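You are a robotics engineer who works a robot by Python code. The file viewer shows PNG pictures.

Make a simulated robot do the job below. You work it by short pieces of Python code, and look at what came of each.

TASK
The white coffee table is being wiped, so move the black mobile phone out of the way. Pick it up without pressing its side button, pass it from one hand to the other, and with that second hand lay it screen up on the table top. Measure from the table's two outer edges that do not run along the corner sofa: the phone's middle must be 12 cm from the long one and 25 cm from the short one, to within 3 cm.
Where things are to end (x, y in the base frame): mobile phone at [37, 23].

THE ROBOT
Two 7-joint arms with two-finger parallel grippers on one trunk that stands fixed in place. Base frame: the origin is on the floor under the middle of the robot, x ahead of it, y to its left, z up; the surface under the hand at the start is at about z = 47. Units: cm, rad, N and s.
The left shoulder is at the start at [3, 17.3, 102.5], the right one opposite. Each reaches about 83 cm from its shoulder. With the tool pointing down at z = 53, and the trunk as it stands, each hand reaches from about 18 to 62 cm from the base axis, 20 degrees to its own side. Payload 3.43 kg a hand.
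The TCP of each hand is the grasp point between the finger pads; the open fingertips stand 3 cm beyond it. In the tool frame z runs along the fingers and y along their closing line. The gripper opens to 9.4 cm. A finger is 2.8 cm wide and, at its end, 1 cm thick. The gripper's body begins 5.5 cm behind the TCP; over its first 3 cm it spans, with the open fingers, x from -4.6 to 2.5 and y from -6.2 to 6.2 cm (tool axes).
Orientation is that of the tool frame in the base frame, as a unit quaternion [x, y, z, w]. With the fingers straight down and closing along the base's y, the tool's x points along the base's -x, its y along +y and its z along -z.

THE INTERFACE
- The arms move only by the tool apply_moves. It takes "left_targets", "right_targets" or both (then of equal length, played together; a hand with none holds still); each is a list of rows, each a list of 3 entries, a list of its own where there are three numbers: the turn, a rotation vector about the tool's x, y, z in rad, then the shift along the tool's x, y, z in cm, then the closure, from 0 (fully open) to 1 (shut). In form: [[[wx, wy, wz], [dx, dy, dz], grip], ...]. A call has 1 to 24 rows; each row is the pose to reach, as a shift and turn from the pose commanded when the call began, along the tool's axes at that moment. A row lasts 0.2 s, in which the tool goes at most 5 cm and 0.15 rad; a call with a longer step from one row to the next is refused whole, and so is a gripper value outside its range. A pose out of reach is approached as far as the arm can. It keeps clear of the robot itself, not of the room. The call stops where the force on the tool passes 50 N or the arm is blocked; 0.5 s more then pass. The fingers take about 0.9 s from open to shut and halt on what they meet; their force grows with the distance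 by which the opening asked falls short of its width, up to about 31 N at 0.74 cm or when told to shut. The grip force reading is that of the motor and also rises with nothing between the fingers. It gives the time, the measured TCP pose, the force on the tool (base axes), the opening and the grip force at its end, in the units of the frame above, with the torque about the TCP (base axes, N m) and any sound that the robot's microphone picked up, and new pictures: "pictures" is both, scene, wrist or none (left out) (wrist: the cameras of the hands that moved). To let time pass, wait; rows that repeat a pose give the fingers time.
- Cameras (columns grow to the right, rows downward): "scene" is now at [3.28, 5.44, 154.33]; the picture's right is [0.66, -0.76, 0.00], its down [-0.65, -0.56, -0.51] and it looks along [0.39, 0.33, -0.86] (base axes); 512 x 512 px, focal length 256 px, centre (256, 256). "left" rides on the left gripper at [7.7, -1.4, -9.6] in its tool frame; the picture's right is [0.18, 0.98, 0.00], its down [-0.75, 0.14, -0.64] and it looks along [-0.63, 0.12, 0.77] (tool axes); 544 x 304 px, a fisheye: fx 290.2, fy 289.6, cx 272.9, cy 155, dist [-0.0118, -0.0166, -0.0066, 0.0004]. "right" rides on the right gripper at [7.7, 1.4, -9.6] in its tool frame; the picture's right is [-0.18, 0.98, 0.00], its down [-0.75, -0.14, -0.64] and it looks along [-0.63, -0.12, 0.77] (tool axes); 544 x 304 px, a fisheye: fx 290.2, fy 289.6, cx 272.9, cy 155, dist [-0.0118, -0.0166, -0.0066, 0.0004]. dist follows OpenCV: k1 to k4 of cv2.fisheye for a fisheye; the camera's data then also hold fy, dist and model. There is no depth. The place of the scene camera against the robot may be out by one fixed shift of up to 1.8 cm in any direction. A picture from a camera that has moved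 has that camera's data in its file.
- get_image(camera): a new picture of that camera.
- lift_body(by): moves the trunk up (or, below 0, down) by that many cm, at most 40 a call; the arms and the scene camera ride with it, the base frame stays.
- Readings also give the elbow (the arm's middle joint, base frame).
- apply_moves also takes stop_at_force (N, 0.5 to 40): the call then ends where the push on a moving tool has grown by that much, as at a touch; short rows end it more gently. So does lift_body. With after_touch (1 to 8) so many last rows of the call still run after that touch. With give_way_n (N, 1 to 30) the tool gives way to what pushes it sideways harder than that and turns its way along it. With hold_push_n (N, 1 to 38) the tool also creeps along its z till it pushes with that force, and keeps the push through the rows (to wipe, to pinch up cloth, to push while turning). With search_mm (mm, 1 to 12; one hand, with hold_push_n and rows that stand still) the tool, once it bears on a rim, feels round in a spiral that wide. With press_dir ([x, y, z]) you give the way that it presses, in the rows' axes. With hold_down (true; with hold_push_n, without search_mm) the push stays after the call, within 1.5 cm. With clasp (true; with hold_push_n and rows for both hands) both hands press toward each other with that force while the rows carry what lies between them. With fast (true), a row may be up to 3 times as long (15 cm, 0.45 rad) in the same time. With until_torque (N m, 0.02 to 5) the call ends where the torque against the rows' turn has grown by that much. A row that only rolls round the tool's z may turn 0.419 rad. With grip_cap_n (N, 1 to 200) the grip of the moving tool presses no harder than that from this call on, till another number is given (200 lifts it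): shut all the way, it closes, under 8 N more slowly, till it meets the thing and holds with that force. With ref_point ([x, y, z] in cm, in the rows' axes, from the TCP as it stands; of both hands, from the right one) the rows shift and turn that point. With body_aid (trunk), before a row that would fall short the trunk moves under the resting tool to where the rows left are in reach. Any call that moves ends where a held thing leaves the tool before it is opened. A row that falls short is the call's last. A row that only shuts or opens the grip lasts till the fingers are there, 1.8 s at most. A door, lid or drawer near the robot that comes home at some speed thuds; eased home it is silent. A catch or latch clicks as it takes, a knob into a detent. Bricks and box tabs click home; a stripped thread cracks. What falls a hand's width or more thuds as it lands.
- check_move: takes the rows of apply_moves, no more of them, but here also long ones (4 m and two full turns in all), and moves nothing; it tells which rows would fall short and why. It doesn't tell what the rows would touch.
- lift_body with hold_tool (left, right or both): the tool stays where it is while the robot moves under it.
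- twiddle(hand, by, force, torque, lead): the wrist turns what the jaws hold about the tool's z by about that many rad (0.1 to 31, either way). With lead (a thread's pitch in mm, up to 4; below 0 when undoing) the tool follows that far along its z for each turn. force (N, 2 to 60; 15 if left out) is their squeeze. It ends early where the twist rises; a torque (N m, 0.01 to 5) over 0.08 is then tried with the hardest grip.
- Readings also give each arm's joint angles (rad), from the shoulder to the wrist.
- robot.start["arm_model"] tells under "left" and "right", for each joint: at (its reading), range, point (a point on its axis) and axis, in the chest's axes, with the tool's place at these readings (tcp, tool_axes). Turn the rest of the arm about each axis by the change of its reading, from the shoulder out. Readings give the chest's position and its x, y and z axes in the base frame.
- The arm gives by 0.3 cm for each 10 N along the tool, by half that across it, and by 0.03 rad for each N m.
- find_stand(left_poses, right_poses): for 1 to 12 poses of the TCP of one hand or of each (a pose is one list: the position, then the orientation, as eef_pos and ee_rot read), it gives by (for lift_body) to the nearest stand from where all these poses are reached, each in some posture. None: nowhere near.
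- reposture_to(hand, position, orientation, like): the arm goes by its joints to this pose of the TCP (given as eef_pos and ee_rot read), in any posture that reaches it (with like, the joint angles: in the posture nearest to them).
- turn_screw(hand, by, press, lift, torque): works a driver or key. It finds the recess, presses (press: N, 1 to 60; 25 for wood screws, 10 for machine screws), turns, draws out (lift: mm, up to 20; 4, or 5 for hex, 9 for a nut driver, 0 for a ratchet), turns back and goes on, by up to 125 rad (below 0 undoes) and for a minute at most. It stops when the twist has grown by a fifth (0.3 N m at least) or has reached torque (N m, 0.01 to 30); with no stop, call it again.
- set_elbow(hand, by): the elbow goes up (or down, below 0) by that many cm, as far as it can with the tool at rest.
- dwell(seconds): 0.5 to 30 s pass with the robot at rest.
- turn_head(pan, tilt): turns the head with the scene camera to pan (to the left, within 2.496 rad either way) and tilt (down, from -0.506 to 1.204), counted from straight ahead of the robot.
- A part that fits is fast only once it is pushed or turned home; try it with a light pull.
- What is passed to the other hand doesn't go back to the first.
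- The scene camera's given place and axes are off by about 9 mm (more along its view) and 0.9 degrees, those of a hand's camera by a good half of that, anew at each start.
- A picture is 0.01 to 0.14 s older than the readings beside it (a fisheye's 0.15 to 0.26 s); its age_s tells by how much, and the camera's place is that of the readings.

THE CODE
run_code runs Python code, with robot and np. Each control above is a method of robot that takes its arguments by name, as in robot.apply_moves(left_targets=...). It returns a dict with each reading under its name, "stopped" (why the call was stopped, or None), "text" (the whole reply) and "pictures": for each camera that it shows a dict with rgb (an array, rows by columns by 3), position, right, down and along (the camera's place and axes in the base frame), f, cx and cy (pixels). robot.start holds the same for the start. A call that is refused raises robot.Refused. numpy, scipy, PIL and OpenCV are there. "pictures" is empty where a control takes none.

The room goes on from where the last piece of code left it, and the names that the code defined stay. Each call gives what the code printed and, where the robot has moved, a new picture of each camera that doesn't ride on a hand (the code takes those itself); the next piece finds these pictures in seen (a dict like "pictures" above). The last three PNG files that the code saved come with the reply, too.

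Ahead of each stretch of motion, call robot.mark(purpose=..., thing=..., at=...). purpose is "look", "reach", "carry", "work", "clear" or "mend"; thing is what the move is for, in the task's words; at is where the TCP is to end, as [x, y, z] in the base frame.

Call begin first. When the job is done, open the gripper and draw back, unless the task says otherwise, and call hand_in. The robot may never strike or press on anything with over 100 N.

Request:
begin()

```text
The code runs in /workdir/runs/start0.
t: 0.0
left_eef_pos: [39.96, 43.65, 65.43]
left_ee_rot: [0.0, 1.0, 0.0, 0.0]
left_contact_force: [0.7, 0.3, -0.1]
left_torque: [-0.01, 0.02, 0.0]
left_width: 9.37
left_grip_force: 0.0
left_joint angles: [0.552, 0.951, -0.199, 1.604, -0.302, 0.396, -0.384]
left_elbow: [26.83, 37.65, 112.01]
right_eef_pos: [47.82, -4.62, 75.85]
right_ee_rot: [0.0, 1.0, -0.001, 0.0]
right_contact_force: [0.4, 0.5, 0.4]
right_torque: [-0.02, -0.04, 0.01]
right_width: 9.41
right_grip_force: 0.1
right_joint angles: [-0.274, 0.991, -0.077, 1.672, -0.49, 0.62, 0.651]
right_elbow: [31.09, -15.23, 119.09]
trunk travel left (down, up): [-14.1, 26.9]
chest position: [-0.03, 0.08, 102.45]
chest axes: [[1.0, 0.0, 0.0], [0.0, 1.0, 0.0], [0.0, 0.0, 1.0]]
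head pan, tilt: [0.716, 1.035]
at 0 s; pictures: scene
```

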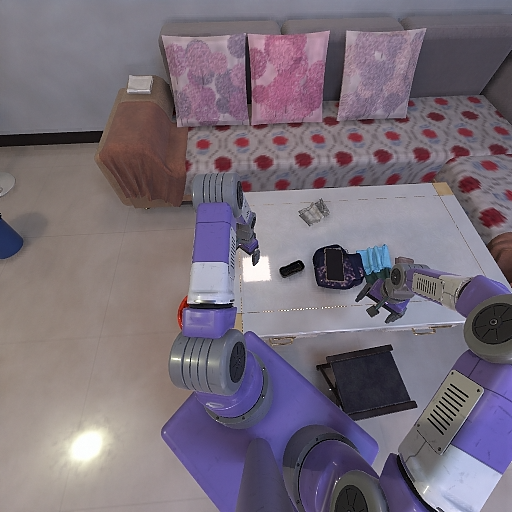

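```python
from PIL import Image
import cv2, json
s=robot.start
for k,v in s.items():
    if k not in('pictures','text'): print(k,v)
print(s['pictures'].keys())
for c,p in s['pictures'].items(): print(c,{k:v for k,v in p.items() if k!='rgb'})
im=s['pictures']['scene']['rgb']
Image.fromarray(im[160:360,220:512]).resize((292*4,800),Image.LANCZOS).save('a.png')
L=robot.get_image(camera='left');R=robot.get_image(camera='right')
print(L.keys())
print(L['text'])
Image.fromarray(L['pictures']['left']['rgb']).resize((1088,608),Image.LANCZOS).save('l.png')
Image.fromarray(R['pictures']['right']['rgb']).resize((1088,608),Image.LANCZOS).save('r.png')
```

```text
stopped None
t 0.0
left_eef_pos [39.96, 43.65, 65.43]
left_ee_rot [0.0, 1.0, 0.0, 0.0]
left_contact_force [0.7, 0.3, -0.1]
left_torque [-0.01, 0.02, 0.0]
left_width 9.37
left_grip_force 0.0
left_joint angles [0.552, 0.951, -0.199, 1.604, -0.302, 0.396, -0.384]
left_elbow [26.83, 37.65, 112.01]
right_eef_pos [47.82, -4.62, 75.85]
right_ee_rot [0.0, 1.0, -0.001, 0.0]
right_contact_force [0.4, 0.5, 0.4]
right_torque [-0.02, -0.04, 0.01]
right_width 9.41
right_grip_force 0.1
right_joint angles [-0.274, 0.991, -0.077, 1.672, -0.49, 0.62, 0.651]
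right_elbow [31.09, -15.23, 119.09]
trunk travel left (down, up) [-14.1, 26.9]
chest position [-0.03, 0.08, 102.45]
chest axes [[1.0, 0.0, 0.0], [0.0, 1.0, 0.0], [0.0, 0.0, 1.0]]
head pan, tilt [0.716, 1.035]
arm_model {'left': {'at': [0.55083, 0.95051, -0.19914, 1.60466, -0.30107, 0.39689, -0.38362], 'range': [[-2.25147, 2.25147], [-1.46608, 2.05949], [-2.56563, 2.56563], [0.03491, 2.56563], [-2.86234, 2.86234], [-2.00713, 2.00713], [-3.00197, 3.00197]], 'point': [[3.0, 11.92, -14.85], [3.0, 17.34, 0.0], [9.71, 23.14, 3.87], [26.71, 37.25, 9.67], [32.63, 40.78, 2.2], [39.88, 43.7, -16.47], [39.88, 43.7, -23.47]], 'axis': [[0.0, 0.3429, 0.9394], [-0.5234, 0.8004, -0.2922], [-0.6933, -0.5994, -0.4001], [-0.611, 0.7833, -0.1146], [-0.3584, -0.1446, 0.9223], [-0.3742, 0.9273, 0.0], [0.0, 0.0, 1.0]], 'slides': [False, False, False, False, False, False, False], 'tcp': [39.88, 43.7, -36.97], 'tool_axes': [[-1.0, 0.0001, 0.0], [0.0001, 1.0, 0.0], [0.0, 0.0, -1.0]]}, 'right': {'at': [-0.27332, 0.9917, -0.0761, 1.67133, -0.49026, 0.61942, 0.65048], 'range': [[-2.25147, 2.25147], [-1.46608, 2.05949], [-2.56563, 2.56563], [0.03491, 2.56563], [-2.86234, 2.86234], [-2.00713, 2.00713], [-3.00197, 3.00197]], 'point': [[3.0, -11.92, -14.85], [3.0, -17.34, 0.0], [10.79, -17.11, 5.72], [30.92, -15.29, 16.38], [38.36, -11.73, 10.45], [47.72, -4.61, -6.02], [47.72, -4.61, -13.02]], 'axis': [[0.0, 0.3429, -0.9394], [-0.27, 0.9045, 0.3302], [0.8059, 0.0246, 0.5916], [-0.2292, 0.9342, 0.2733], [0.4624, 0.3516, -0.814], [-0.6055, 0.7959, -0.0002], [0.0004, 0.0001, -1.0]], 'slides': [False, False, False, False, False, False, False], 'tcp': [47.73, -4.61, -26.52], 'tool_axes': [[-1.0, 0.0001, -0.0004], [0.0001, 1.0, 0.0001], [0.0004, 0.0001, -1.0]]}}
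dict_keys(['scene', 'right', 'left'])
scene {'position': array([  3.28,   5.44, 154.33]), 'right': array([ 0.6555, -0.7552,  0.    ]), 'down': array([-0.6497, -0.5638, -0.5099]), 'along': array([ 0.3851,  0.3342, -0.8602]), 'f': 256.5, 'cx': 256.0, 'cy': 256.0, 'age_s': 0.035}
right {'position': array([40.15, -3.08, 85.6 ]), 'right': array([0.184 , 0.9829, 0.0011]), 'down': array([ 0.7521, -0.1416,  0.6436]), 'along': array([ 0.6328, -0.1176, -0.7654]), 'f': 290.2, 'cx': 272.9, 'cy': 155.0, 'fy': 289.6, 'dist': array([-0.0118, -0.0166, -0.0066,  0.0004]), 'model': 'fisheye', 'age_s': 0.186}
left {'position': array([32.21, 42.25, 75.16]), 'right': array([-1.840e-01,  9.829e-01,  5.000e-04]), 'down': array([0.7536, 0.1407, 0.642 ]), 'along': array([ 0.631 ,  0.1186, -0.7667]), 'f': 290.2, 'cx': 272.9, 'cy': 155.0, 'fy': 289.6, 'dist': array([-0.0118, -0.0166, -0.0066,  0.0004]), 'model': 'fisheye', 'age_s': 0.198}
dict_keys(['stopped', 'text', 'taken', 'pictures'])
taken
at 0 s; pictures: a.png, l.png, r.png
```

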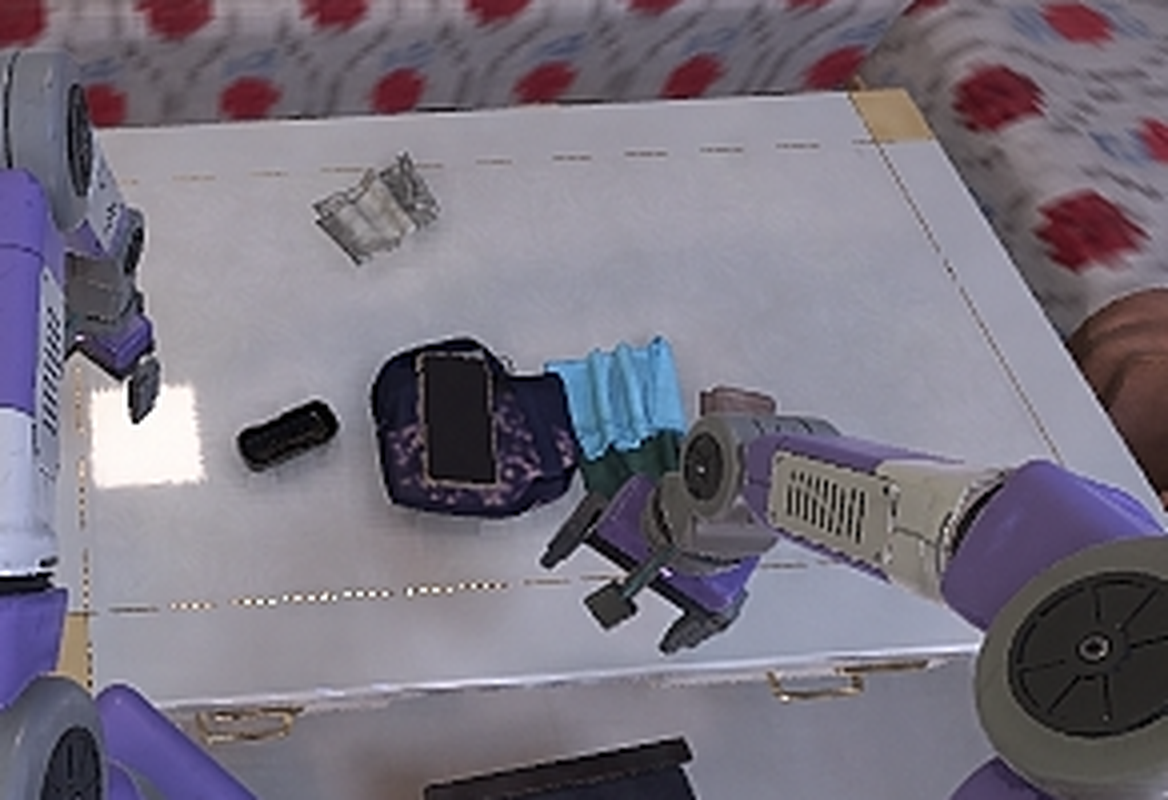

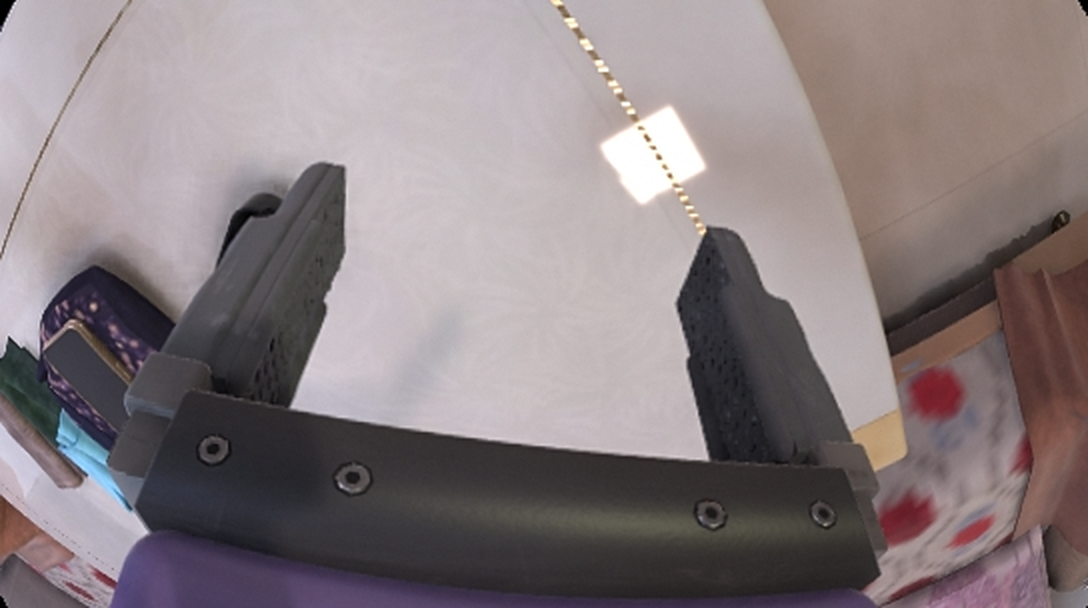

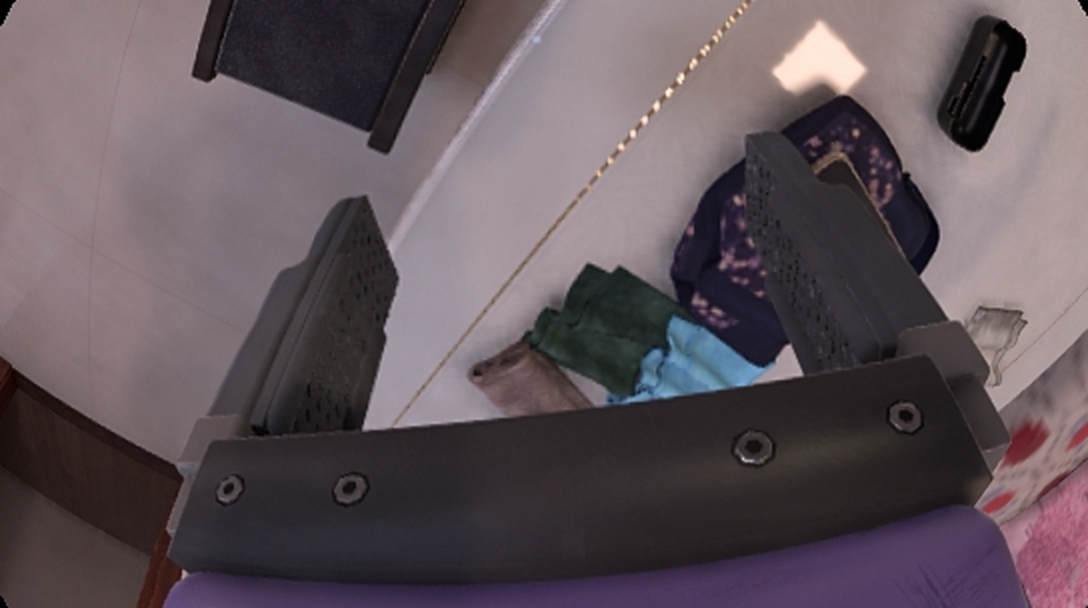

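```python
from scipy.spatial.transform import Rotation as Rot
def ray(p,u,v):
    if p.get('model')=='fisheye':
        K=np.array([[p['f'],0,p['cx']],[0,p['fy'],p['cy']],[0,0,1]])
        xd=(u-p['cx'])/p['f']; yd=(v-p['cy'])/p['fy']; td=np.hypot(xd,yd); k=p['dist']; t=td
        for _ in range(30): t=td/(1+k[0]*t**2+k[1]*t**4+k[2]*t**6+k[3]*t**8)
        d=np.array([np.sin(t)*xd/td,np.sin(t)*yd/td,np.cos(t)])
    else: d=np.array([(u-p['cx'])/p['f'],(v-p['cy'])/p['f'],1])
    w=d[0]*np.array(p['right'])+d[1]*np.array(p['down'])+d[2]*np.array(p['along'])
    return np.array(p['position']),w/np.linalg.norm(w)
def atz(p,u,v,z):
    o,d=ray(p,u,v); return o+d*(z-o[2])/d[2]
def proj(p,X):
    q=np.array(X,float)-p['position']; x,y,z=q@p['right'],q@p['down'],q@p['along']
    if p.get('model')=='fisheye':
        r=np.hypot(x,y); t=np.arctan2(r,z);k=p['dist']; td=t*(1+k[0]*t**2+k[1]*t**4+k[2]*t**6+k[3]*t**8)
        return np.array([p['cx']+p['f']*td*x/r,p['cy']+p['fy']*td*y/r])
    return np.array([p['cx']+p['f']*x/z,p['cy']+p['f']*y/z])
def tri(rs):
    A=np.zeros((3,3));b=np.zeros(3)
    for o,d in rs:
        M=np.eye(3)-np.outer(d,d);A+=M;b+=M@o
    X=np.linalg.solve(A,b)
    return X,[round(float(np.linalg.norm(np.cross(X-o,d))),2) for o,d in rs]
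def grab(cam,n=8):
    ps=[robot.get_image(camera=cam)['pictures'][cam] for _ in range(n)]
    p=dict(ps[-1]); p['rgb']=np.mean([q['rgb'].astype(float) for q in ps],0).round().astype(np.uint8); return p
def crop(p,x0,y0,x1,y1,sc,name,gamma=1.0,pts=None):
    from PIL import ImageDraw
    a=(255*(p['rgb'][y0:y1,x0:x1]/255.)**gamma).astype(np.uint8)
    I=Image.fromarray(a).resize(((x1-x0)*sc,(y1-y0)*sc),Image.BICUBIC)
    d=ImageDraw.Draw(I)
    st=10 if sc>=5 else 20
    for x in range((x0//st+1)*st,x1,st): d.line([((x-x0+.5)*sc,0),((x-x0+.5)*sc,8)],fill=(255,255,0)); d.text(((x-x0+.5)*sc+2,8),str(x),fill=(255,255,0))
    for y in range((y0//st+1)*st,y1,st): d.line([(0,(y-y0+.5)*sc),(8,(y-y0+.5)*sc)],fill=(255,255,0)); d.text((10,(y-y0+.5)*sc-5),str(y),fill=(255,255,0))
    if pts is not None:
        for X in pts:
            u,v=proj(p,X); u=(u-x0+.5)*sc; v=(v-y0+.5)*sc; d.ellipse([u-2,v-2,u+2,v+2],fill=(0,255,0))
    I.save(name)
np.set_printoptions(precision=3,suppress=True)
S0=grab('scene');L0=grab('left');R0=grab('right')
crop(S0,305,235,375,300,14,'a.png',0.6)
crop(L0,0,120,100,250,8,'l.png',0.6)
crop(R0,320,0,544,200,5,'r.png',0.6)
for n,(u,v) in dict(e1=(262,336),e2=(462,321),farR=(447,182),farL=(245,192),ph=(334,264),case=(292,268)).items(): print(n,atz(S0,u,v,47))
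for (u,v) in [(383,0),(430,120),(452,227)]: print(atz(L0,u,v,47))
print(proj(S0,[37,23,47]))
```

```text
e1 [24.109 20.255 47.   ]
e2 [ 84.303 -39.599  47.   ]
farR [162.921  -4.418  47.   ]
farL [79.292 79.719 47.   ]
ph [72.396 16.094 47.   ]
case [57.513 29.944 47.   ]
[33.865 53.568 47.   ]
[45.951 65.271 47.   ]
[67.39  85.546 47.   ]
[276.4   308.877]
at 0 s; pictures: a.png, l.png, r.png
```

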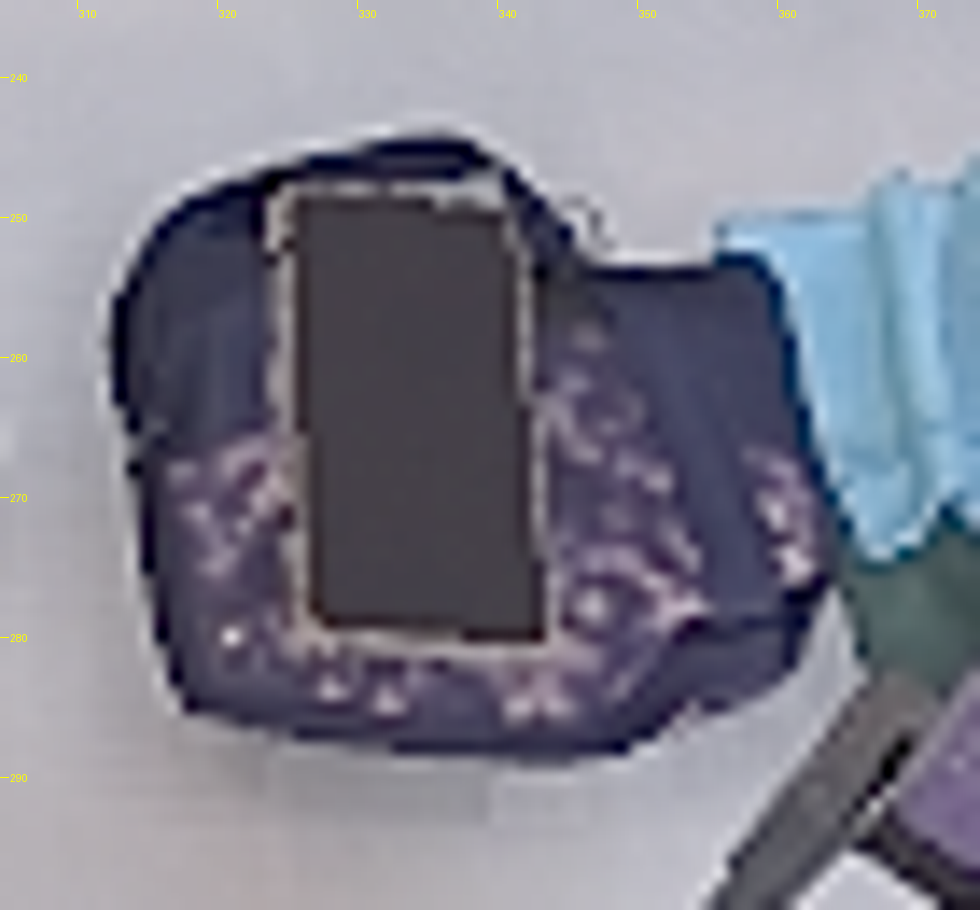

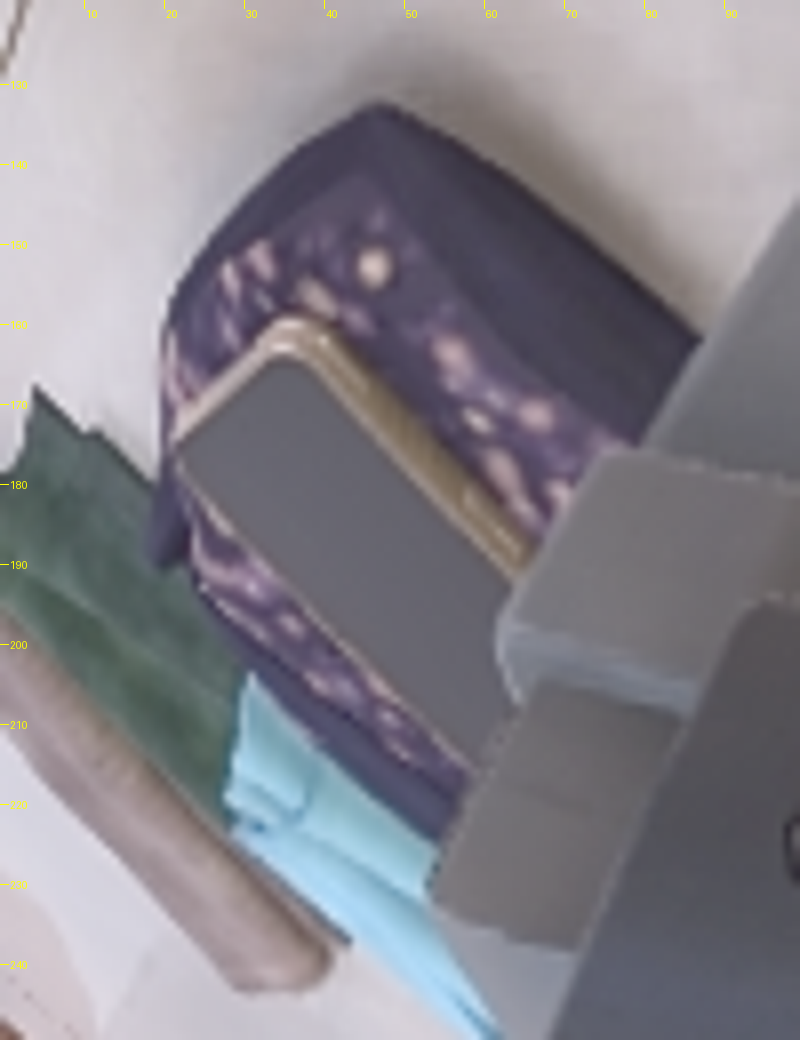

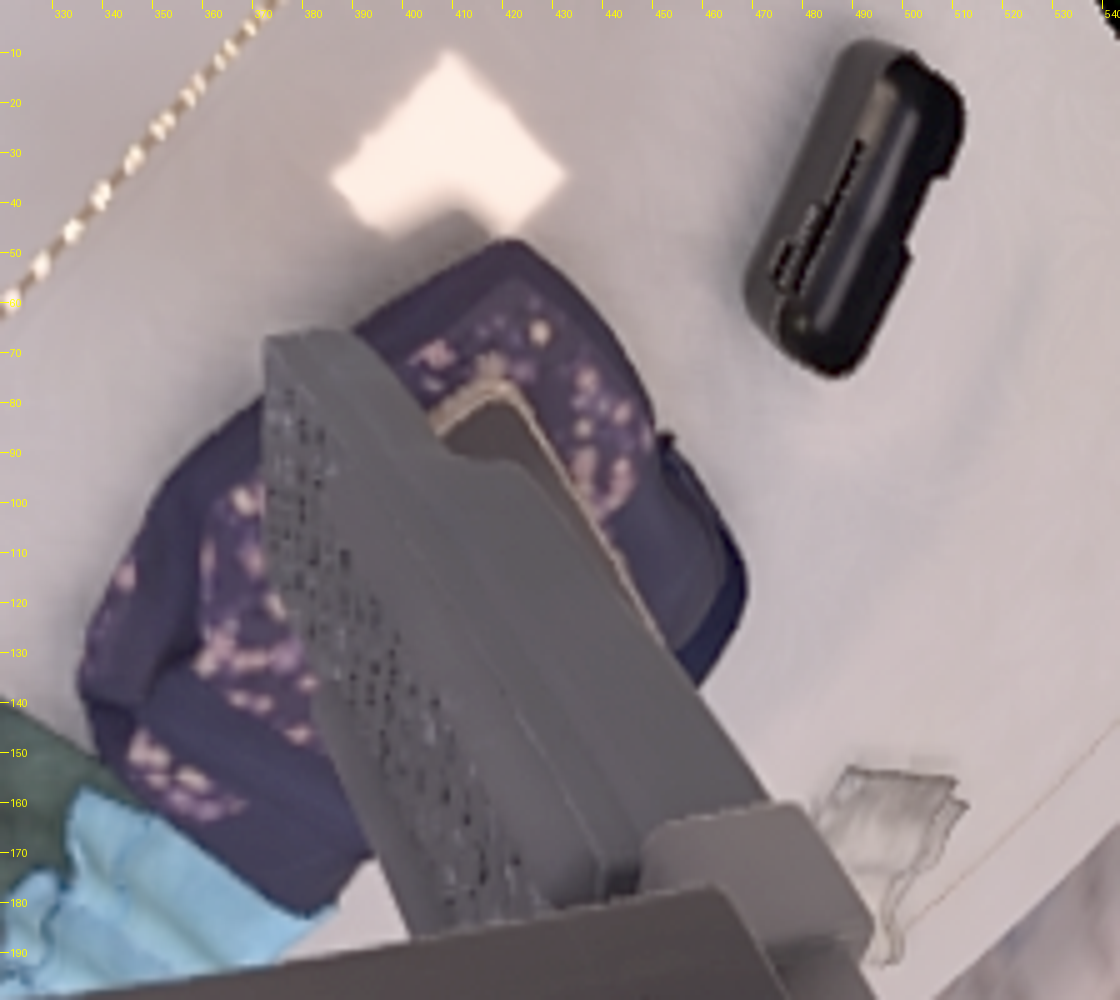

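```python
print(tri([ray(S0,326.5,279.2),ray(L0,35.3,163.6),ray(R0,419.5,79)]))
print(tri([ray(L0,35.3,163.6),ray(R0,419.5,79)]))
print(tri([ray(S0,343.5,280.5),ray(L0,21.5,176)]))
print(tri([ray(S0,321,280),ray(L0,46.2,152.8),ray(R0,427.6,65.8)]))
print(tri([ray(L0,46.2,152.8),ray(R0,427.6,65.8)]))
for z in (54,55,56,57):
    c=[atz(S0,u,v,z) for u,v in [(325.3,280.3),(344.7,281.7),(341.6,247.8),(323.7,247.3)]]
    print(z,c,np.mean(c,0),[np.linalg.norm(c[i]-c[(i+1)%4]) for i in range(4)])
```

```text
(array([58.465, 13.649, 53.162]), [1.2, 0.46, 0.76])
(array([57.854, 13.605, 52.982]), [0.14, 0.14])
(array([63.34 ,  7.624, 52.804]), [0.92, 0.92])
(array([57.268, 15.462, 51.819]), [1.22, 0.43, 0.8])
(array([56.641, 15.482, 51.632]), [0.16, 0.16])
54 [array([58.569, 13.916, 54.   ]), array([63.468,  7.263, 54.   ]), array([77.541, 17.352, 54.   ]), array([72.334, 23.77 , 54.   ])] [67.978 15.575 54.   ] [np.float64(8.262360026355136), np.float64(17.316173073397493), np.float64(8.26428362079718), np.float64(16.929154790886383)]
55 [array([58.018, 13.831, 55.   ]), array([62.868,  7.245, 55.   ]), array([76.801, 17.233, 55.   ]), array([71.646, 23.587, 55.   ])] [67.333 15.474 55.   ] [np.float64(8.180008187160928), np.float64(17.14358089684614), np.float64(8.18191260892837), np.float64(16.760420067564482)]
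56 [array([57.467, 13.747, 56.   ]), array([62.268,  7.226, 56.   ]), array([76.061, 17.115, 56.   ]), array([70.958, 23.405, 56.   ])] [66.688 15.373 56.   ] [np.float64(8.09765634796671), np.float64(16.970988720294795), np.float64(8.09954159705958), np.float64(16.591685344242567)]
57 [array([56.916, 13.662, 57.   ]), array([61.668,  7.208, 57.   ]), array([75.32 , 16.996, 57.   ]), array([70.269, 23.222, 57.   ])] [66.043 15.272 57.   ] [np.float64(8.015304508772498), np.float64(16.79839654374344), np.float64(8.017170585190774), np.float64(16.42295062092067)]
at 0 s; pictures: none, as the robot has not moved
```

```python
L0=grab('left',24);R0=grab('right',24)
crop(L0,10,150,75,220,14,'a.png',0.6)
crop(L0,60,60,460,260,3,'l.png',0.5)
crop(R0,80,50,480,250,3,'r.png',0.5)
for n,(u,v) in dict(c=(35.3,163.6),c2=(21.5,176),e=(63,192),e2=(57,216)).items(): print(n,atz(L0,u,v,53))
for n,(u,v) in dict(k0=(57.5,181),k1=(64.5,189),j0=(41,163),j1=(45.5,168.5)).items(): print(n,atz(L0,u,v,52.6))
for n,(u,v) in dict(c=(419.5,79),e=(451,128),e2=(407,87)).items(): print(n,atz(R0,u,v,53))
```

```text
c [58.031 13.566 53.   ]
c2 [61.75   8.268 53.   ]
e [62.843 17.245 53.   ]
e2 [70.105 12.768 53.   ]
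k0 [61.117 16.614 52.6  ]
k1 [62.573 17.426 52.6  ]
j0 [58.083 14.495 52.6  ]
j1 [59.013 15.037 52.6  ]
c [57.695 13.519 53.   ]
e [66.818 20.344 53.   ]
e2 [58.74 11.67 53.  ]
at 0 s; pictures: a.png, l.png, r.png
```

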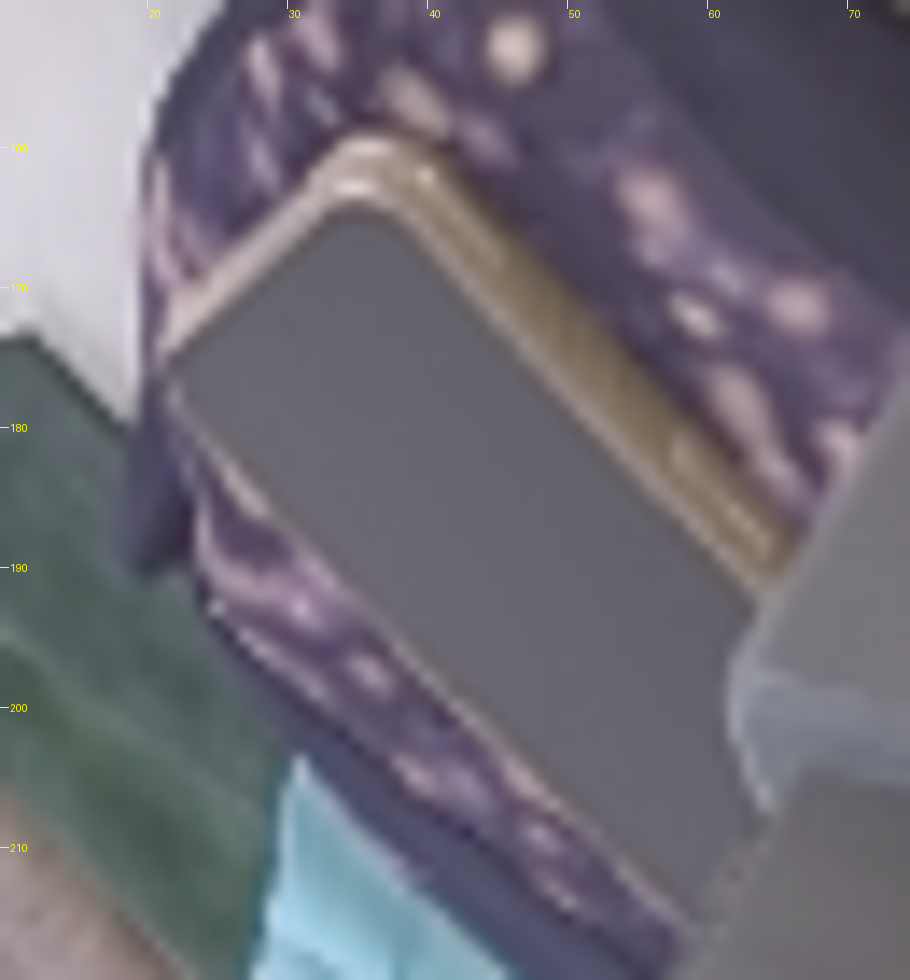

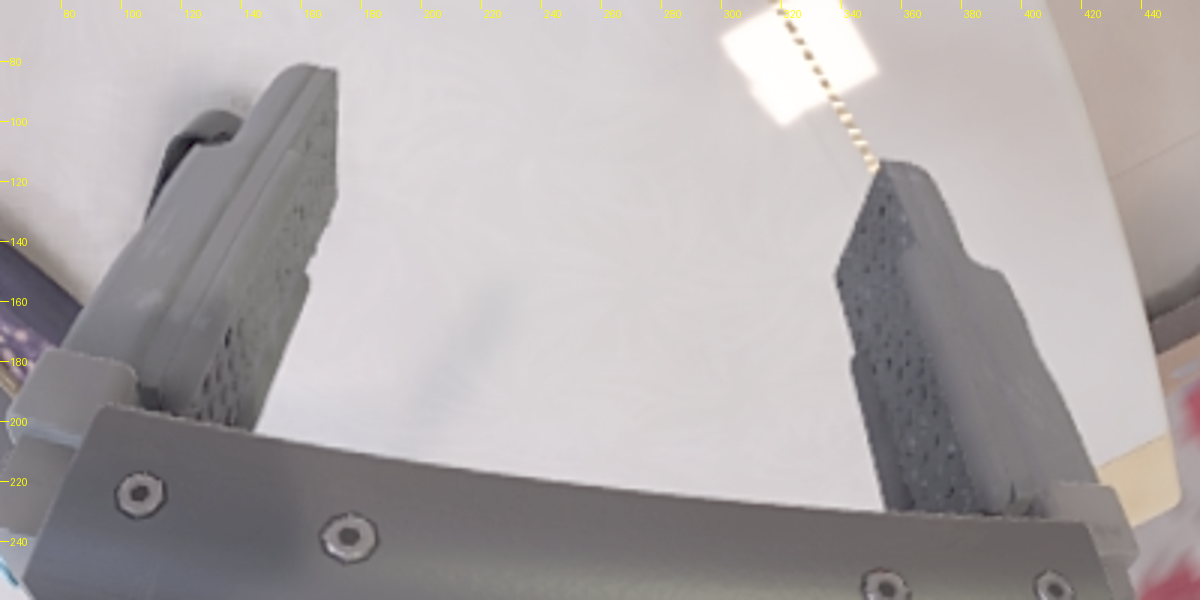

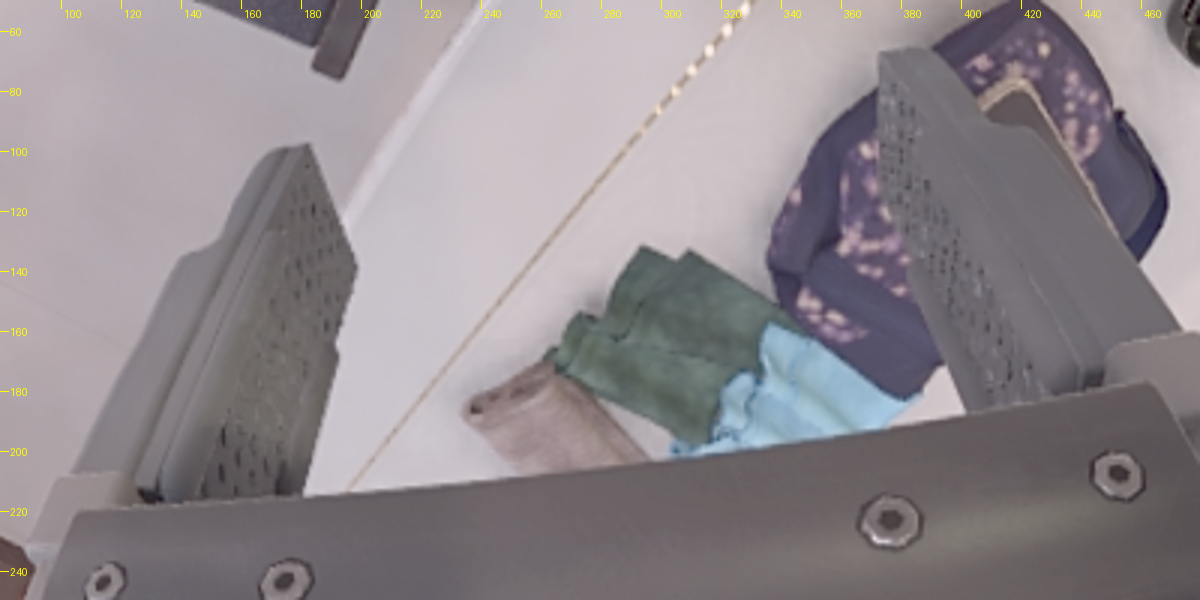

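```python
st=robot.start
def pose(h,s=None):
    s=s or st
    return np.array(s[h+'_eef_pos'],float),Rot.from_quat(s[h+'_ee_rot'])
def totool(h,o,d,s=None):
    p,R=pose(h,s); return R.inv().apply(o-p),R.inv().apply(d)
for h,P,pts in [('left',L0,[(171.5,82.5,-4.7),(172,123,-4.7),(353,113,4.7),(338,151,4.7)]),('right',R0,[(182,97.3,-4.7),(198.7,138.5,-4.7),(372.3,67,4.7),(372,111,4.7)])]:
    for u,v,y in pts:
        o,d=totool(h,*ray(P,u,v)); print(h,o+d*(y-o[1])/d[1])
def ori(head,tilt):
    # fingers point down and forward along heading by tilt; tool x points back along heading
    return Rot.from_euler('z',head,degrees=True)*Rot.from_euler('y',-tilt,degrees=True)*Rot.from_quat([0,1,0,0])
print(ori(0,20).as_matrix())
def hv(a): return np.array([np.cos(np.radians(a)),np.sin(np.radians(a)),0])
C=np.array([66.6,15.2,53])
def P(p,R): return [float(x) for x in list(p)+list(R.as_quat())]
for s_ in(-6,0,4):
  for tilt in (0,10,20,30):
    R=ori(36,tilt); p=C+s_*hv(36)-R.apply([0,0,2.3])
    print(s_,tilt,p,robot.find_stand(right_poses=[P(p,R)])['text'],'|',robot.find_stand(left_poses=[P(p,R)])['text'])
```

```text
left [ 2.015 -4.7    1.083]
left [-0.117 -4.7    1.106]
left [0.248 4.7   4.184]
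left [-2.595  4.7    4.142]
right [ 1.373 -4.7    3.932]
right [-1.54  -4.7    3.942]
right [2.77  4.7   0.778]
right [0.586 4.7   0.864]
[[-0.94   0.     0.342]
 [ 0.     1.     0.   ]
 [-0.342  0.    -0.94 ]]
-6 0 [61.746 11.673 55.3  ] by: None | by: None
-6 10 [61.423 11.439 55.265] by: None | by: -10.0
-6 20 [61.109 11.211 55.161] by: None | by: -10.0
-6 30 [60.816 10.997 54.992] by: -10.0 | by: -10.0
0 0 [66.6 15.2 55.3] by: None | by: None
0 10 [66.277 14.965 55.265] by: None | by: None
0 20 [65.964 14.738 55.161] by: None | by: None
0 30 [65.67  14.524 54.992] by: None | by: -10.0
4 0 [69.836 17.551 55.3  ] by: None | by: None
4 10 [69.513 17.316 55.265] by: None | by: None
4 20 [69.2   17.089 55.161] by: None | by: None
4 30 [68.906 16.875 54.992] by: None | by: None
at 0 s; pictures: scene
```

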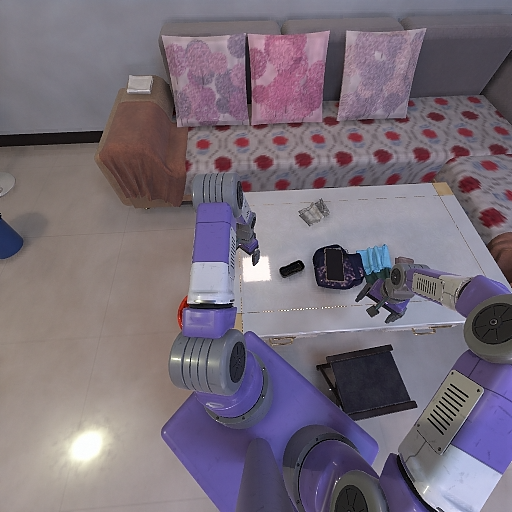

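```python
def multi(lst,name,sc=12,g=0.5,h=16):
    ims=[]
    for p,u,v in lst:
        u=int(u);v=int(v);crop(p,u-h,v-h,u+h,v+h,sc,'/tmp/t.png',g); ims.append(np.array(Image.open('/tmp/t.png')))
    rows=[np.hstack(ims[i:i+4]) for i in range(0,len(ims),4)]
    Image.fromarray(np.vstack(rows)).save(name)
lp=[(171.5,82.5),(172,123),(353,113),(338,151),(106,224),(176,239),(355,257),(411,257)]
rp=[(182,97.3),(198.7,138.5),(372.3,67),(372,111),(114.5,244),(175,244),(376,223),(452,208)]
multi([(L0,)+x for x in lp],'l.png',9);multi([(R0,)+x for x in rp],'r.png',9)
```

```text
at 0 s; pictures: l.png, t.png, r.png
```

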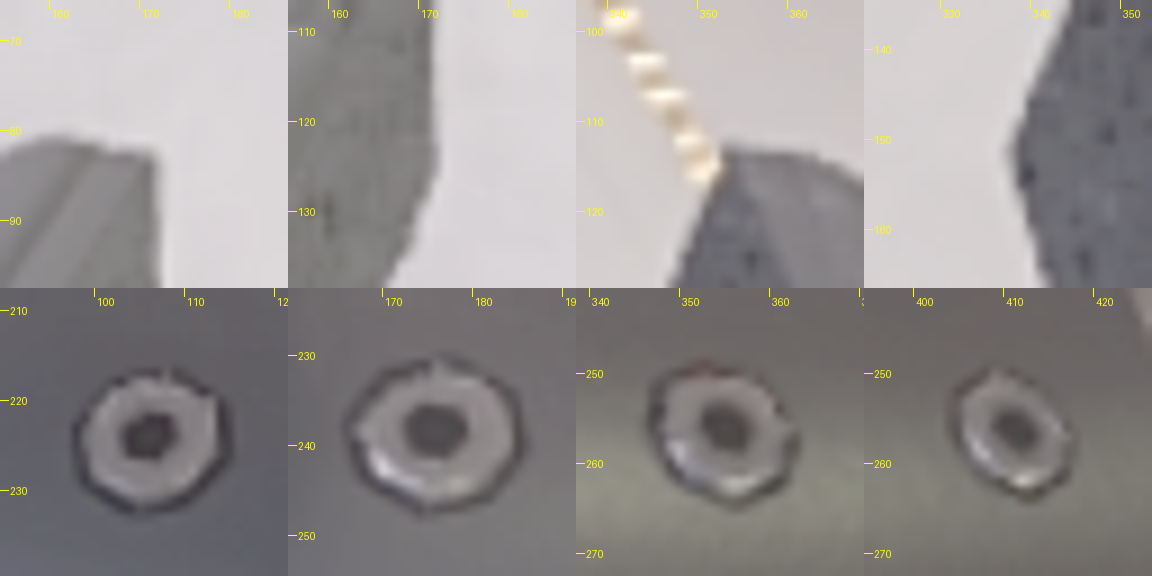

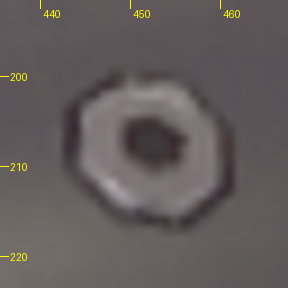

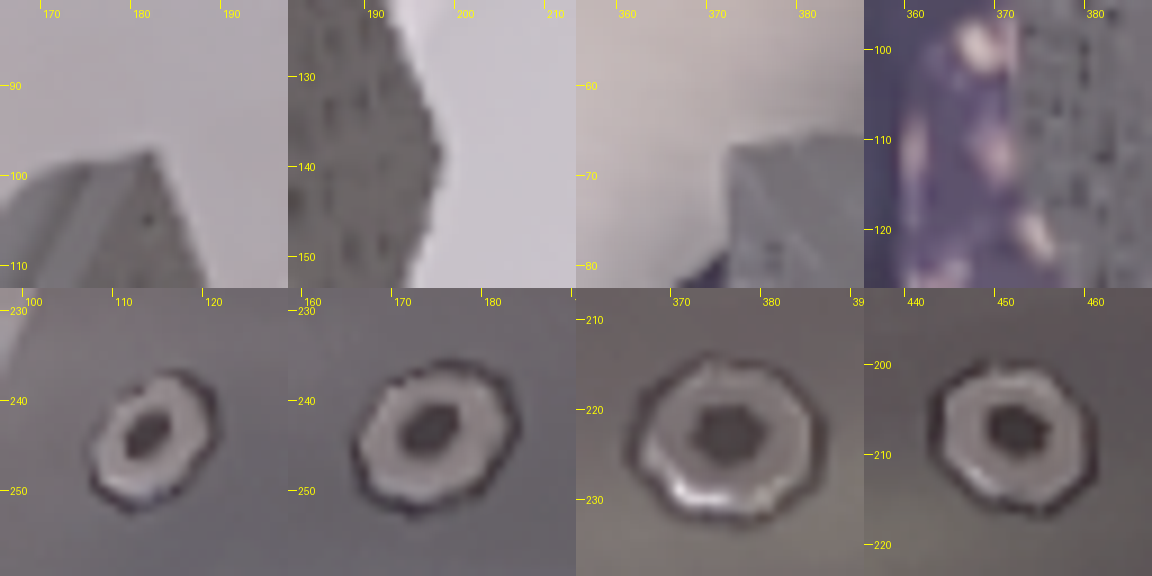

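```python
from scipy.optimize import least_squares
lp=[(171.9,82.4),(172.4,124.5),(352.8,112.7),(337.8,151.5),(106.2,223.9),(176,238.5),(355,256.1),(411.1,256.3)]
rp=[(182.5,97.1),(198.9,138.5),(372.4,66.8),(372.5,111),(114,243.7),(174.2,243.2),(376.3,222.8),(452.5,207.3)]
def adj(p,x):
    # x: shift in camera axes, rotvec in camera axes
    M=np.array([p['right'],p['down'],p['along']]).T
    q=dict(p); q['position']=np.array(p['position'])+M@x[:3]
    M2=M@Rot.from_rotvec(x[3:6]).as_matrix(); q['right'],q['down'],q['along']=M2.T; return q
def res(x):
    w,zt,y1,y2,z1,z2,xs,hw=x[12:20]; r=[]
    pts=[(w,-hw,zt),(-w,-hw,zt),(w,hw,zt),(-w,hw,zt),(xs,-y1,z1),(xs,-y2,z2),(xs,y2,z2),(xs,y1,z1)]
    for h,Pc,px,xx,sg in(('left',L0,lp,x[:6],[.5,1.5,.5,1,.4,.4,.4,.4]),('right',R0,rp,x[6:12],[.5,.8,.5,3,.4,.4,.4,.4])):
        q=adj(Pc,xx);p,R=pose(h)
        for X,u,s_ in zip(pts,px,sg): r+=list((proj(q,p+R.apply(X))-u)/s_)
        r+=list(xx[:3]/.3)+list(xx[3:]/.006)
    r+=[(zt-3)/.15,(xs-2.5)/.3,(hw-4.7)/.05]
    return np.array(r)
f=least_squares(res,np.r_[np.zeros(12),1.25,3,4,2,-6,-6,2.5,4.7]);print(f.x,f.fun)
cal={'left':f.x[:6],'right':f.x[6:12]}
for h,Pc in(('left',L0),('right',R0)):
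    q=adj(Pc,cal[h]);print(totool(h,q['position'],q['along']))
La,Ra=adj(L0,cal['left']),adj(R0,cal['right'])
print(tri([ray(La,35.3,163.6),ray(Ra,419.5,79)]))
print(tri([ray(La,46.2,152.8),ray(Ra,427.6,65.8)]))
```

```text
[ 0.365 -0.122 -0.19   0.004  0.016 -0.004 -0.515  0.29   0.529 -0.006
  0.004 -0.004  1.33   2.962  3.882  2.129 -6.321 -6.324  2.42   4.724] [ 0.503  0.305 -0.358  0.847  1.212 -0.448 -0.315 -0.614 -0.136  0.388
 -0.074 -0.237 -0.278  0.085 -0.069 -0.233  1.217 -0.407 -0.633  0.713
  2.595 -0.612  0.657  0.097  0.366 -0.358  0.244  0.231 -0.047  0.59
 -0.399  0.286  0.008  0.421  0.06  -0.238 -0.394 -0.404 -1.715  0.967
  1.764 -1.062  0.612 -0.744 -0.255 -0.266  0.476]
(array([ 8.029, -1.081, -9.797]), array([-0.625,  0.133,  0.769]))
(array([ 7.212,  0.912, -9.533]), array([-0.638, -0.113,  0.762]))
(array([58.814, 13.48 , 51.911]), [0.03, 0.03])
(array([57.557, 15.395, 50.515]), [0.05, 0.05])
at 0 s; pictures: none, as the robot has not moved
```

```python
for z in (45,46,47,48):
    a=[atz(La,u,v,z) for u,v in [(1,126),(30,58),(64,1)]]; b=[atz(Ra,u,v,z) for u,v in [(198,212),(300,87.5),(373,2)]]
    print(z,[round((p[0]+p[1])/2**.5,2) for p in a+b],[round((p[1]-p[0])/2**.5,1) for p in a+b])
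print('short edge',[atz(La,u,v,47) for u,v in [(382,0),(430,120),(452,227)]])
print('long edge',[atz(Ra,u,v,47) for u,v in [(283,0),(240,55),(198,122)]])
print('short gold',[atz(La,u,v,47) for u,v in [(278,1),(351,114)]])
crop(S0,225,170,365,350,6,'a.png',1.0)
AM=robot.start['arm_model']
def fk(h,q,chz=102.45):
    m=AM[h];R=np.eye(3);t=np.zeros(3);pts=[]
    for i in range(7):
        a=np.array(m['axis'][i]);a/=np.linalg.norm(a);p=np.array(m['point'][i])
        pts.append(R@p+t)
        Ri=Rot.from_rotvec(a*(q[i]-m['at'][i])).as_matrix()
        t=t+R@(p-Ri@p);R=R@Ri
    ch=np.array([0,0,chz])
    return R@np.array(m['tcp'])+t+ch,Rot.from_matrix(R@np.array(m['tool_axes']).T),np.array(pts)+ch
def ik(h,p,R,q0,chz):
    rg=np.array(AM[h]['range'])
    def r(q):
        a,b,_=fk(h,q,chz);return np.r_[a-p,30*(b*R.inv()).as_rotvec(),0.1*(q-q0)]
    f=least_squares(r,np.clip(q0,rg[:,0]+.01,rg[:,1]-.01),bounds=(rg[:,0],rg[:,1]));return f.x,round(np.linalg.norm(f.fun[:6]),2),fk(h,f.x,chz)[2][3]
qL=np.array(AM['left']['at']);qR=np.array(AM['right']['at'])
C=np.array([67.6,15.3,51.5])
for chz in(90.5,88.6):
  for tilt in(20,25,30):
    R=ori(36,tilt);print(chz,tilt,ik('left',C-R.apply([0.8,0,2.7]),R,qL,chz))
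```

```text
45 [np.float64(39.95), np.float64(39.94), np.float64(39.83), np.float64(41.41), np.float64(41.34), np.float64(41.19)] [np.float64(-43.6), np.float64(-24.5), np.float64(-13.5), np.float64(-83.5), np.float64(-45.8), np.float64(-28.4)]
46 [np.float64(40.37), np.float64(40.36), np.float64(40.26), np.float64(41.03), np.float64(40.96), np.float64(40.82)] [np.float64(-41.9), np.float64(-23.4), np.float64(-12.8), np.float64(-82.2), np.float64(-45.5), np.float64(-28.5)]
47 [np.float64(40.79), np.float64(40.78), np.float64(40.68), np.float64(40.65), np.float64(40.58), np.float64(40.45)] [np.float64(-40.2), np.float64(-22.4), np.float64(-12.1), np.float64(-80.9), np.float64(-45.1), np.float64(-28.5)]
48 [np.float64(41.21), np.float64(41.2), np.float64(41.11), np.float64(40.27), np.float64(40.2), np.float64(40.07)] [np.float64(-38.5), np.float64(-21.3), np.float64(-11.4), np.float64(-79.6), np.float64(-44.8), np.float64(-28.6)]
short edge [array([33.316, 54.111, 47.   ]), array([45.296, 66.162, 47.   ]), array([66.676, 86.925, 47.   ])]
long edge [array([47.233, -3.53 , 47.   ]), array([ 53.935, -10.718,  47.   ]), array([ 63.665, -20.19 ,  47.   ])]
short gold [array([36.206, 44.211, 47.   ]), array([47.017, 55.198, 47.   ])]
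90.5 20 (array([-0.121,  1.621, -0.436,  0.571, -0.223,  0.753,  0.916]), np.float64(0.0), array([34.985, 13.438, 86.785]))
90.5 25 (array([-0.219,  1.598, -0.583,  0.743, -0.156,  0.595,  0.984]), np.float64(0.0), array([34.804, 11.249, 88.647]))
90.5 30 (array([-0.317,  1.621, -0.734,  0.855, -0.061,  0.473,  1.031]), np.float64(0.0), array([34.212,  8.618, 89.166]))
88.6 20 (array([-0.153,  1.559, -0.454,  0.655, -0.201,  0.738,  0.908]), np.float64(0.0), array([35.135, 13.188, 87.124]))
88.6 25 (array([-0.248,  1.546, -0.593,  0.805, -0.138,  0.59 ,  0.967]), np.float64(0.0), array([34.8 , 10.95, 88.66]))
88.6 30 (array([-0.345,  1.572, -0.738,  0.912, -0.046,  0.471,  1.007]), np.float64(0.0), array([34.144,  8.291, 89.06 ]))
at 0 s; pictures: a.png
```

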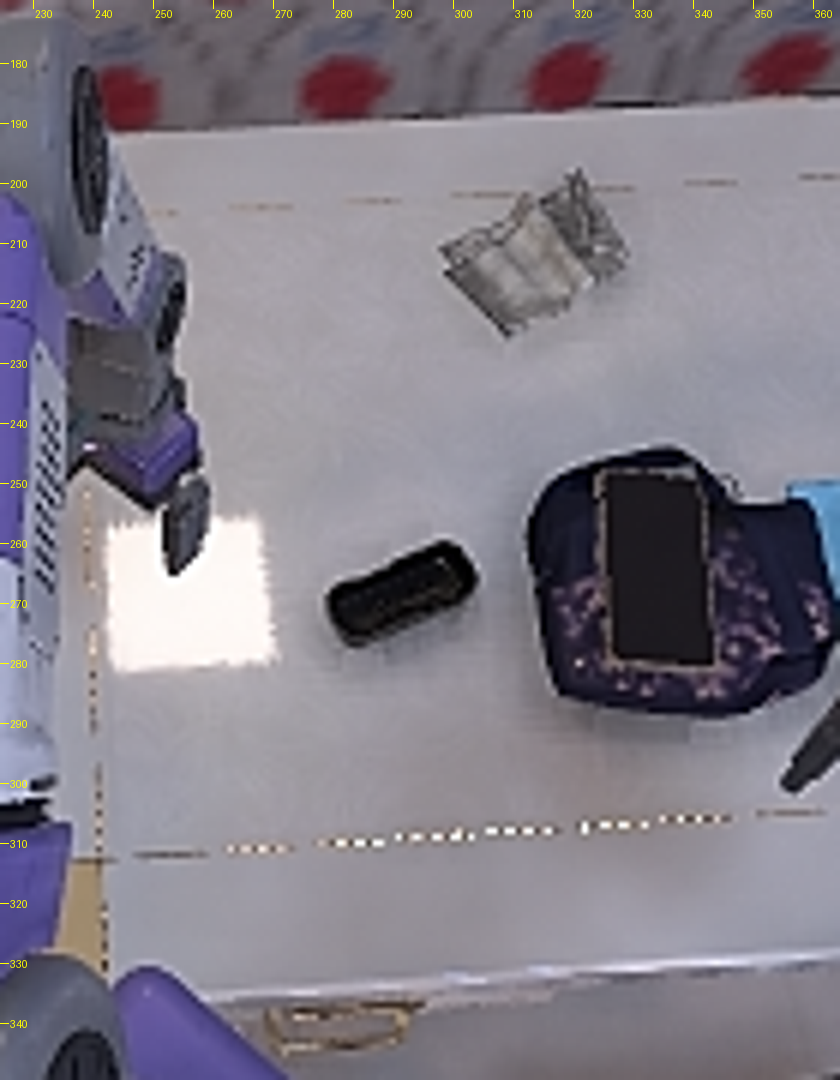

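```python
from scipy.spatial.transform import Slerp
from scipy.interpolate import CubicSpline
CT={}
for h,Pc in(('left',La),('right',Ra)):
    p,R=pose(h,robot.start);CT[h]=(R.inv().apply(Pc['position']-p),[R.inv().apply(Pc[k]) for k in('right','down','along')])
def camat(h,p,R,rgb=None):
    q=dict(La if h=='left' else Ra);q['position']=p+R.apply(CT[h][0]);q['right'],q['down'],q['along']=[R.apply(v) for v in CT[h][1]]
    if rgb is not None:q['rgb']=rgb
    return q
def outline(C,hd,Ln=16.5,W=7.9,n=17):
    a=hv(hd);b=hv(hd+90)
    return [C+a*s+b*t*W/2 for s in np.linspace(-Ln/2,Ln/2,n) for t in(-1,1)]
chz=89.45
for nm,h,p,R,q0 in [('Rwait','right',[56,-12,63],ori(115,12),qR),('Rho','right',[51,4,62],ori(120,12),qR),('Rplace','right',[40.5,19,49.7],ori(135,12),qR),('Rplace','right',[40.5,19,49.7],ori(120,12),qR),('Lho','left',[48,10,62],ori(-60,25),qL),('Lho','left',[48,10,62],ori(-45,25),qL),('Lmid','left',[53,27,63],ori(20,18),qL)]:
    print(nm,ik(h,np.array(p,float),R,q0,chz))
C=np.array([67.6,15.3,51.9])
crop(camat('left',np.array([54,27,63.]),ori(22,18)),0,0,544,304,2,'l.png',1,outline(C,36))
crop(camat('right',np.array([56,-12,63.]),ori(115,12)),0,0,544,304,2,'r.png',1,outline(C,36))
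crop(camat('left',np.array([64,12.7,60.]),ori(36,25)),0,0,544,304,2,'a.png',1,outline(C,36))
```

```text
Rwait (array([ 0.25 ,  1.163,  0.439,  1.2  , -0.676,  1.024, -1.619]), np.float64(0.0), array([ 33.28 , -26.512,  96.592]))
Rho (array([-0.007,  1.251,  0.452,  1.301, -0.743,  0.928, -1.34 ]), np.float64(0.0), array([ 34.597, -18.104,  96.733]))
Rplace (array([-0.296,  1.641,  0.413,  1.14 , -0.844,  0.783, -1.285]), np.float64(0.0), array([33.137, -5.442, 87.952]))
Rplace (array([-0.301,  1.607,  0.376,  1.214, -0.865,  0.685, -0.98 ]), np.float64(0.0), array([33.275, -5.714, 88.953]))
Lho (array([ 0.239,  0.876,  0.2  ,  1.911, -0.548,  0.181, -0.68 ]), np.float64(0.0), array([ 29.4  ,  28.852, 104.369]))
Lho (array([ 0.03 ,  0.852, -0.023,  1.985, -0.4  ,  0.001, -0.482]), np.float64(0.0), array([ 29.581,  24.533, 106.59 ]))
Lmid (array([-0.173,  0.906, -0.529,  1.751,  0.008,  0.19 ,  0.193]), np.float64(0.0), array([ 30.157,  20.575, 106.888]))
at 0 s; pictures: l.png, r.png, a.png
```

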